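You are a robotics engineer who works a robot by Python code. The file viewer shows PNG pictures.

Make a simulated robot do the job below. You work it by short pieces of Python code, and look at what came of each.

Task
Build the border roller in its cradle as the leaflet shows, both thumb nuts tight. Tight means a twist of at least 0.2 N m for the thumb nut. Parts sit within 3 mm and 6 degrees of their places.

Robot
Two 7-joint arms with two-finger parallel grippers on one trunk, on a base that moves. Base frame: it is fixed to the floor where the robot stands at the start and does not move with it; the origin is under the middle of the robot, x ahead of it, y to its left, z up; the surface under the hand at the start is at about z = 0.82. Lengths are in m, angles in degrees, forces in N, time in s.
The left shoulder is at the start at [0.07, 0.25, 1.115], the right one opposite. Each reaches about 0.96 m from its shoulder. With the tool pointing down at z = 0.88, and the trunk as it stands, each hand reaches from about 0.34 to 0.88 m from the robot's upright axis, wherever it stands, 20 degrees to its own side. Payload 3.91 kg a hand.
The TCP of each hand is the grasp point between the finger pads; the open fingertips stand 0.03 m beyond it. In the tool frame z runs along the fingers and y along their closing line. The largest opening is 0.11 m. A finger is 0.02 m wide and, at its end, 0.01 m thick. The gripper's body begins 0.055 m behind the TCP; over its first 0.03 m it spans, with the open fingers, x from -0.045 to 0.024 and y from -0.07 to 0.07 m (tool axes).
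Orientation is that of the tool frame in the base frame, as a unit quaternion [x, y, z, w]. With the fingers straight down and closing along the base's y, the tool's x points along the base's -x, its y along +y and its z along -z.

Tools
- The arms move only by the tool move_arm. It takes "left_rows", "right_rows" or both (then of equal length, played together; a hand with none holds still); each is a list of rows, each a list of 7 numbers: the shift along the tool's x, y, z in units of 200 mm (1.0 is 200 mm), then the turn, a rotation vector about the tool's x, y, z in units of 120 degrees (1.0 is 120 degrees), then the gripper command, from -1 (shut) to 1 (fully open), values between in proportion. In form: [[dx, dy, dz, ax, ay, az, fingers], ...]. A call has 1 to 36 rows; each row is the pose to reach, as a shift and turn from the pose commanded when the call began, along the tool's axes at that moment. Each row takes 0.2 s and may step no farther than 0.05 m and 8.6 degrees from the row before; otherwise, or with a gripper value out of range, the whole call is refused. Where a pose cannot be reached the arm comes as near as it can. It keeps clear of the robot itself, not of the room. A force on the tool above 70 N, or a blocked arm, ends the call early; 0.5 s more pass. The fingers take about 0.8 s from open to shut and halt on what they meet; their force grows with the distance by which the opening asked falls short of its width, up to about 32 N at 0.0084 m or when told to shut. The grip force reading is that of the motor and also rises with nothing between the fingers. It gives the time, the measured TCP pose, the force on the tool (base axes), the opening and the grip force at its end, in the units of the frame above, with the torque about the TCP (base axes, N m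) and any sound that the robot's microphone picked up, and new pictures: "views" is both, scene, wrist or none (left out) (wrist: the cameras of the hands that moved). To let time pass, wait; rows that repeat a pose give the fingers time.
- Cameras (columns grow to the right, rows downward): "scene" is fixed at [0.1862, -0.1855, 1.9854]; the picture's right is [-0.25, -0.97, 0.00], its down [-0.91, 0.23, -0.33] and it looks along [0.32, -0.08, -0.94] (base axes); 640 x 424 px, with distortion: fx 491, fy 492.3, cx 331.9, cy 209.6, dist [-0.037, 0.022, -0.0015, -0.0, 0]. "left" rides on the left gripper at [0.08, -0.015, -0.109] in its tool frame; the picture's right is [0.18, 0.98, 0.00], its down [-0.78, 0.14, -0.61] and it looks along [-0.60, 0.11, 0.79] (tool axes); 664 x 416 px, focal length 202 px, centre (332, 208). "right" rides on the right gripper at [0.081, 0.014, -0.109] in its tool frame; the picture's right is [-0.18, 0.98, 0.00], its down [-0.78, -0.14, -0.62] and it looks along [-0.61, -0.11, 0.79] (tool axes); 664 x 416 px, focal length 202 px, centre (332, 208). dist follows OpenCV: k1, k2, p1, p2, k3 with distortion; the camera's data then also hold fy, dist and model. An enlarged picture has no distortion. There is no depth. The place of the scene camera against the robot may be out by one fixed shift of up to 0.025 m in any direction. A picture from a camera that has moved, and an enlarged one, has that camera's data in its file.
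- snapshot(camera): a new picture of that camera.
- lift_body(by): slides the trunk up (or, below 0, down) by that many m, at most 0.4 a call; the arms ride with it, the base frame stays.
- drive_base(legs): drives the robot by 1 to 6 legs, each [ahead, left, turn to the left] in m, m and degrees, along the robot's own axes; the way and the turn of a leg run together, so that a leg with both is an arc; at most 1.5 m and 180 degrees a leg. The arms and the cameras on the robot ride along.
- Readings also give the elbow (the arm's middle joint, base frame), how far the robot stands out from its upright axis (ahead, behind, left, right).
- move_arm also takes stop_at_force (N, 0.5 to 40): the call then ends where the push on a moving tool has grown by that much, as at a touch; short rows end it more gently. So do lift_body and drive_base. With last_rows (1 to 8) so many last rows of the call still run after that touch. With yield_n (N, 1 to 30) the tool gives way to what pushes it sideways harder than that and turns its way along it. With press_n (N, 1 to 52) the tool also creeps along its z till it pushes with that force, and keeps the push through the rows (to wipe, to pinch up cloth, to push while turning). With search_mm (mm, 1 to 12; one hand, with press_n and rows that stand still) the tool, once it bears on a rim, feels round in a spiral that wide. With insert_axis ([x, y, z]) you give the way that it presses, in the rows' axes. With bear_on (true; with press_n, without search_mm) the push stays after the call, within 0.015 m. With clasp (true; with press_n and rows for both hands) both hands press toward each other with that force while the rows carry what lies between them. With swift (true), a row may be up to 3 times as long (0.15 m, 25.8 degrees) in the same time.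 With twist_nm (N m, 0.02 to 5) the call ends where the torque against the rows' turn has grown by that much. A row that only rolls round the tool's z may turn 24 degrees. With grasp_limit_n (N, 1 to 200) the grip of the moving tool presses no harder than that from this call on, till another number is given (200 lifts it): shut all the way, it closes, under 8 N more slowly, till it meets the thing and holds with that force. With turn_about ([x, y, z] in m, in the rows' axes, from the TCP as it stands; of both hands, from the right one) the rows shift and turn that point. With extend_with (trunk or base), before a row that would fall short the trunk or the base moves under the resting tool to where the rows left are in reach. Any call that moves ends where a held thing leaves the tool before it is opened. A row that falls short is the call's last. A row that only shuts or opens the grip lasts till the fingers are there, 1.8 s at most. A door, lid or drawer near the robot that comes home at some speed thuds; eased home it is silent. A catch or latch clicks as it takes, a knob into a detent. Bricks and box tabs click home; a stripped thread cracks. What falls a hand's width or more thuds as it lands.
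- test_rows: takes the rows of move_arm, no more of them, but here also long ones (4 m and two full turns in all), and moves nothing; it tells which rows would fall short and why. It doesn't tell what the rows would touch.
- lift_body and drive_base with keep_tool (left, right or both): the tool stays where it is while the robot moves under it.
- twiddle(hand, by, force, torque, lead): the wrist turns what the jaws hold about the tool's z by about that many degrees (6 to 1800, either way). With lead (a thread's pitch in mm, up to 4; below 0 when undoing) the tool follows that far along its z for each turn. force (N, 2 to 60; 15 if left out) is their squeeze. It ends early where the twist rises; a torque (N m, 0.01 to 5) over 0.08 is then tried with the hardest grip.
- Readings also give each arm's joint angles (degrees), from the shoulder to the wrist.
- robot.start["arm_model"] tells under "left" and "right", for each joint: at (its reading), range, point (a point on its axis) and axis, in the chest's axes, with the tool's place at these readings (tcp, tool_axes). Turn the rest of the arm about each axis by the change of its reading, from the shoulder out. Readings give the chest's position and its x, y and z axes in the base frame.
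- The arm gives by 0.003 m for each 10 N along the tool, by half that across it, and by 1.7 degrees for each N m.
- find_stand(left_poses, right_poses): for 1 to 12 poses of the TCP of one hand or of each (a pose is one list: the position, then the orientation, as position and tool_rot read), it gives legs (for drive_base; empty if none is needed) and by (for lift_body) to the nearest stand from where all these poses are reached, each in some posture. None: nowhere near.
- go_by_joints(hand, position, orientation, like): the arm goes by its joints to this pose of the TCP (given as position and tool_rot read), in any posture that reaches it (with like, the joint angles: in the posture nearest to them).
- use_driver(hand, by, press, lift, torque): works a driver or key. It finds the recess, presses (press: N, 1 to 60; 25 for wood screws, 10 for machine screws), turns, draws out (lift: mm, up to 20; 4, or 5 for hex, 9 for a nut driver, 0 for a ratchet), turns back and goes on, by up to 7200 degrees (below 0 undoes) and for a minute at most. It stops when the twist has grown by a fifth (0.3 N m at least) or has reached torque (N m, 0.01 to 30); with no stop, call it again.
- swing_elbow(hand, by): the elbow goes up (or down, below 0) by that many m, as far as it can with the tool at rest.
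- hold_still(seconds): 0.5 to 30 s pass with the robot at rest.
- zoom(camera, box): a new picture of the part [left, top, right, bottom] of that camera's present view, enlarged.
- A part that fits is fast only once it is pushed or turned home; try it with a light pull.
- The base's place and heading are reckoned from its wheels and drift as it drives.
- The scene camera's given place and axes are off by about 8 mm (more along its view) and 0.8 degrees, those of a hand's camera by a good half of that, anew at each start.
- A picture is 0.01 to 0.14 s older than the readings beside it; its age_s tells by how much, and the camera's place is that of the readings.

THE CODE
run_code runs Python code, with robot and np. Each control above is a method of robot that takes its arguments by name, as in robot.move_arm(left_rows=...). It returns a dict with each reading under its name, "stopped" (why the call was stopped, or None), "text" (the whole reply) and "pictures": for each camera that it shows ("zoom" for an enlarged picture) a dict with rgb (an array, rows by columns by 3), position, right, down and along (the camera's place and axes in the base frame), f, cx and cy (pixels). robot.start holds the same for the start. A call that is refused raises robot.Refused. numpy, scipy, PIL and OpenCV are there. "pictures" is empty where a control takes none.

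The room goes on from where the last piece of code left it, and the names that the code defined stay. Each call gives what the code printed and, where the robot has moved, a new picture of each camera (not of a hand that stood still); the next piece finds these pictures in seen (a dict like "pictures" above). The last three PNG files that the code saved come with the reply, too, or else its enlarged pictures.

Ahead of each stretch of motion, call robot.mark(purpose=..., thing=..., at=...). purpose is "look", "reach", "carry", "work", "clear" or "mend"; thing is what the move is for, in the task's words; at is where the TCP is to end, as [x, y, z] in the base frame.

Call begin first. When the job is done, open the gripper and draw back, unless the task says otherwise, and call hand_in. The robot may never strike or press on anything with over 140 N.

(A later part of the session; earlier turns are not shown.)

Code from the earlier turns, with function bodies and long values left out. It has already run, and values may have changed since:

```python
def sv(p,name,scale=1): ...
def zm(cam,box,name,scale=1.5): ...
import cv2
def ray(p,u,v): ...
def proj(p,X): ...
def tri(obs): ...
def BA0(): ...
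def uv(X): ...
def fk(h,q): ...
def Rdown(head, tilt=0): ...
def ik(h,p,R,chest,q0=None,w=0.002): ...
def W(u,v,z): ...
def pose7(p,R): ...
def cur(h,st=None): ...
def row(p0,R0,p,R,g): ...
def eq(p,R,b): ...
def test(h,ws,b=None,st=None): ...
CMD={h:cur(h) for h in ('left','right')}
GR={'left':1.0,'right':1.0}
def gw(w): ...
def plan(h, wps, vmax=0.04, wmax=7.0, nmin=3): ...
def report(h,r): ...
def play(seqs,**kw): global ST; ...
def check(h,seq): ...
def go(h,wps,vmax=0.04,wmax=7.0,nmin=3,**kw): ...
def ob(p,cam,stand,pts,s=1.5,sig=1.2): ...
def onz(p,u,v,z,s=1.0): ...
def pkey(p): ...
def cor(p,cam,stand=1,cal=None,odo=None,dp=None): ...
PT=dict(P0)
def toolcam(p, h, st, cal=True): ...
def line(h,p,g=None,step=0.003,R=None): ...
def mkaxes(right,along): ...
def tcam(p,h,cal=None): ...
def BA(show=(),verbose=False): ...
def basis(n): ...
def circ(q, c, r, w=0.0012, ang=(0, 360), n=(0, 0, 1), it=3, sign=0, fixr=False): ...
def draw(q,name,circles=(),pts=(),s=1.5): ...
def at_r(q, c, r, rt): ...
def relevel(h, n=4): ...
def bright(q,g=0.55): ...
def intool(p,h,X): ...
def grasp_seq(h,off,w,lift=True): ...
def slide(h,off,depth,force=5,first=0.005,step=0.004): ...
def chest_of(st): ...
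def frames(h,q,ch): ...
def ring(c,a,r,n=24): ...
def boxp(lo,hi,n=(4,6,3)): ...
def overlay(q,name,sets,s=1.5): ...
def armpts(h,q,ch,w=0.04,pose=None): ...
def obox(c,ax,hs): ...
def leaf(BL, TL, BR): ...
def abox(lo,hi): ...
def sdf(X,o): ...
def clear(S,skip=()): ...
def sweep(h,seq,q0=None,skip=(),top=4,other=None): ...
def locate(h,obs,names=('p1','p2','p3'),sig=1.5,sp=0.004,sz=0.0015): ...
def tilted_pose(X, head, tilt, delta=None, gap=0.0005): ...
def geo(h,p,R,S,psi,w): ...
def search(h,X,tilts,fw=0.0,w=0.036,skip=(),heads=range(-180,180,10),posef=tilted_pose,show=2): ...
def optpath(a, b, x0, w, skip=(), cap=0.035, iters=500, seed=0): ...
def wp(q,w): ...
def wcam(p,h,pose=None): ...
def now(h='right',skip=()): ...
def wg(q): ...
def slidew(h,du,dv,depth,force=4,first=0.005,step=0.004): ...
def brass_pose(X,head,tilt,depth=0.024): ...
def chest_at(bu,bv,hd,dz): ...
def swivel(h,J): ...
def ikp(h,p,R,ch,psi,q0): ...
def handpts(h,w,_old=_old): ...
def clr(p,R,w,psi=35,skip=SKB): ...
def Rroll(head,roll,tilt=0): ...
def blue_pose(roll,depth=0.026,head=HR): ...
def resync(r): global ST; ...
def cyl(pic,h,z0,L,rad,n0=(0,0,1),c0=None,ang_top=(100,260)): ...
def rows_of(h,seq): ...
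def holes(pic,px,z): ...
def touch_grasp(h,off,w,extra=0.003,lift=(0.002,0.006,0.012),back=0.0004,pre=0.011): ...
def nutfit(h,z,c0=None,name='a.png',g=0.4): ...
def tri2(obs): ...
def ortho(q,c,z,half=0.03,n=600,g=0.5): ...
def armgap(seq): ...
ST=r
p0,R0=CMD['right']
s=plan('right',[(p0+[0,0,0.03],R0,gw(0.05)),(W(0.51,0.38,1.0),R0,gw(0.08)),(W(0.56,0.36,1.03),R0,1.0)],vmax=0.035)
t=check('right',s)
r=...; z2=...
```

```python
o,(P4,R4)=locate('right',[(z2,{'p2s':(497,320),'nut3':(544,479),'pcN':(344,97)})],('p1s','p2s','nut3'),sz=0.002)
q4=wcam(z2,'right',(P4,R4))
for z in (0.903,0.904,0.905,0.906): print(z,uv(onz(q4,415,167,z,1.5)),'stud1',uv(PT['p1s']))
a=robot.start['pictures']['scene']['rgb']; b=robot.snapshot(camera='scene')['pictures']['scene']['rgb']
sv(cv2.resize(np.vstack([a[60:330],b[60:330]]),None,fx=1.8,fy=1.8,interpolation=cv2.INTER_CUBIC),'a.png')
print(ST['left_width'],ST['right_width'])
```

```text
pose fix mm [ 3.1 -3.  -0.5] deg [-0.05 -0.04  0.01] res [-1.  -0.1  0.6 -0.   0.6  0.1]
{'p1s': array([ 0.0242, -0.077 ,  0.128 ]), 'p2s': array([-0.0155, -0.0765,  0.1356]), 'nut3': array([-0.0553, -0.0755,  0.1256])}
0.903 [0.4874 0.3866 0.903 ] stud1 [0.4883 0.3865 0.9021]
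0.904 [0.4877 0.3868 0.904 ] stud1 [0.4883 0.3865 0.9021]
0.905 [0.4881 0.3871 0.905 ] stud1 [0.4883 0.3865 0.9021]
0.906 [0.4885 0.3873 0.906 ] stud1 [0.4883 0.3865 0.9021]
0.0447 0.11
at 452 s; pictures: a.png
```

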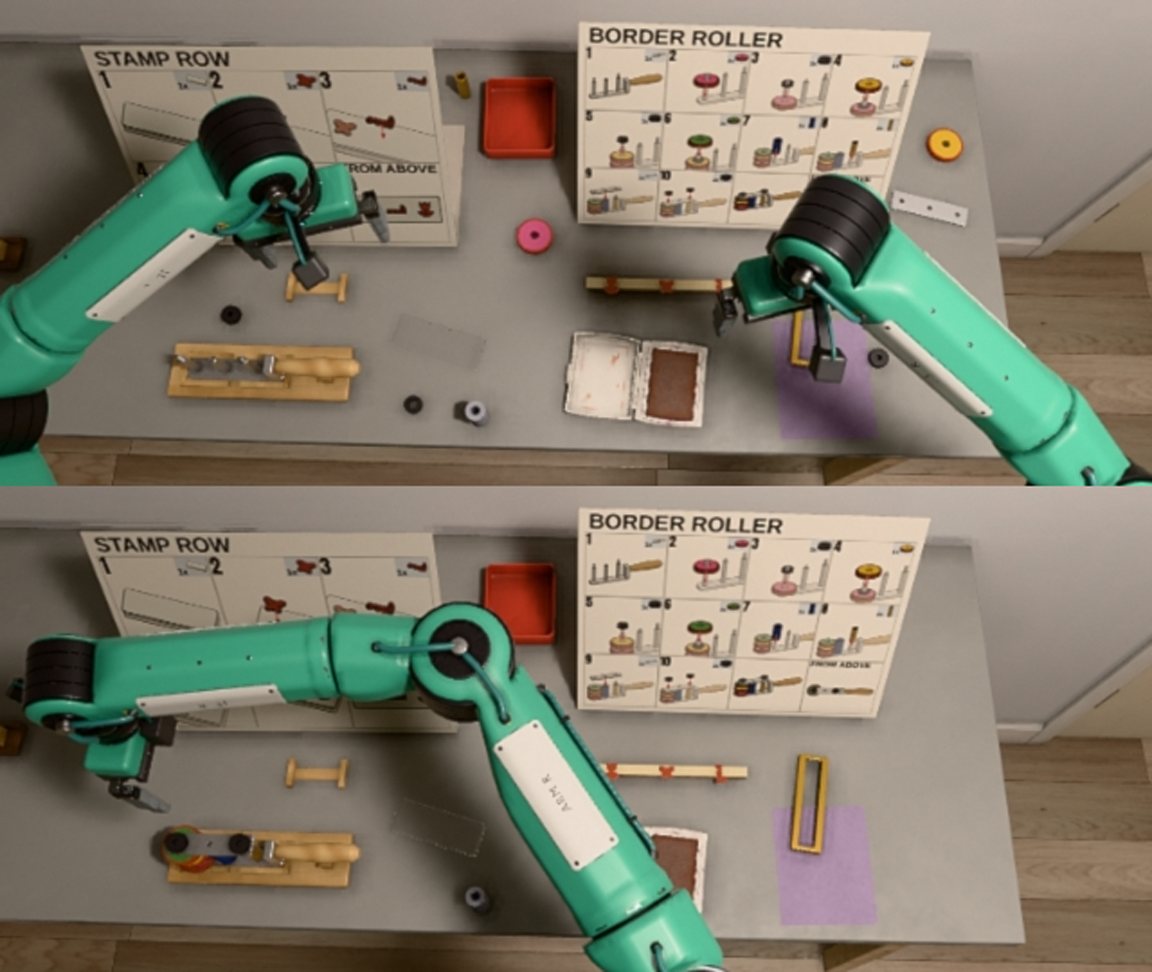

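Request:
hand_in()

```text
Handed in.
```

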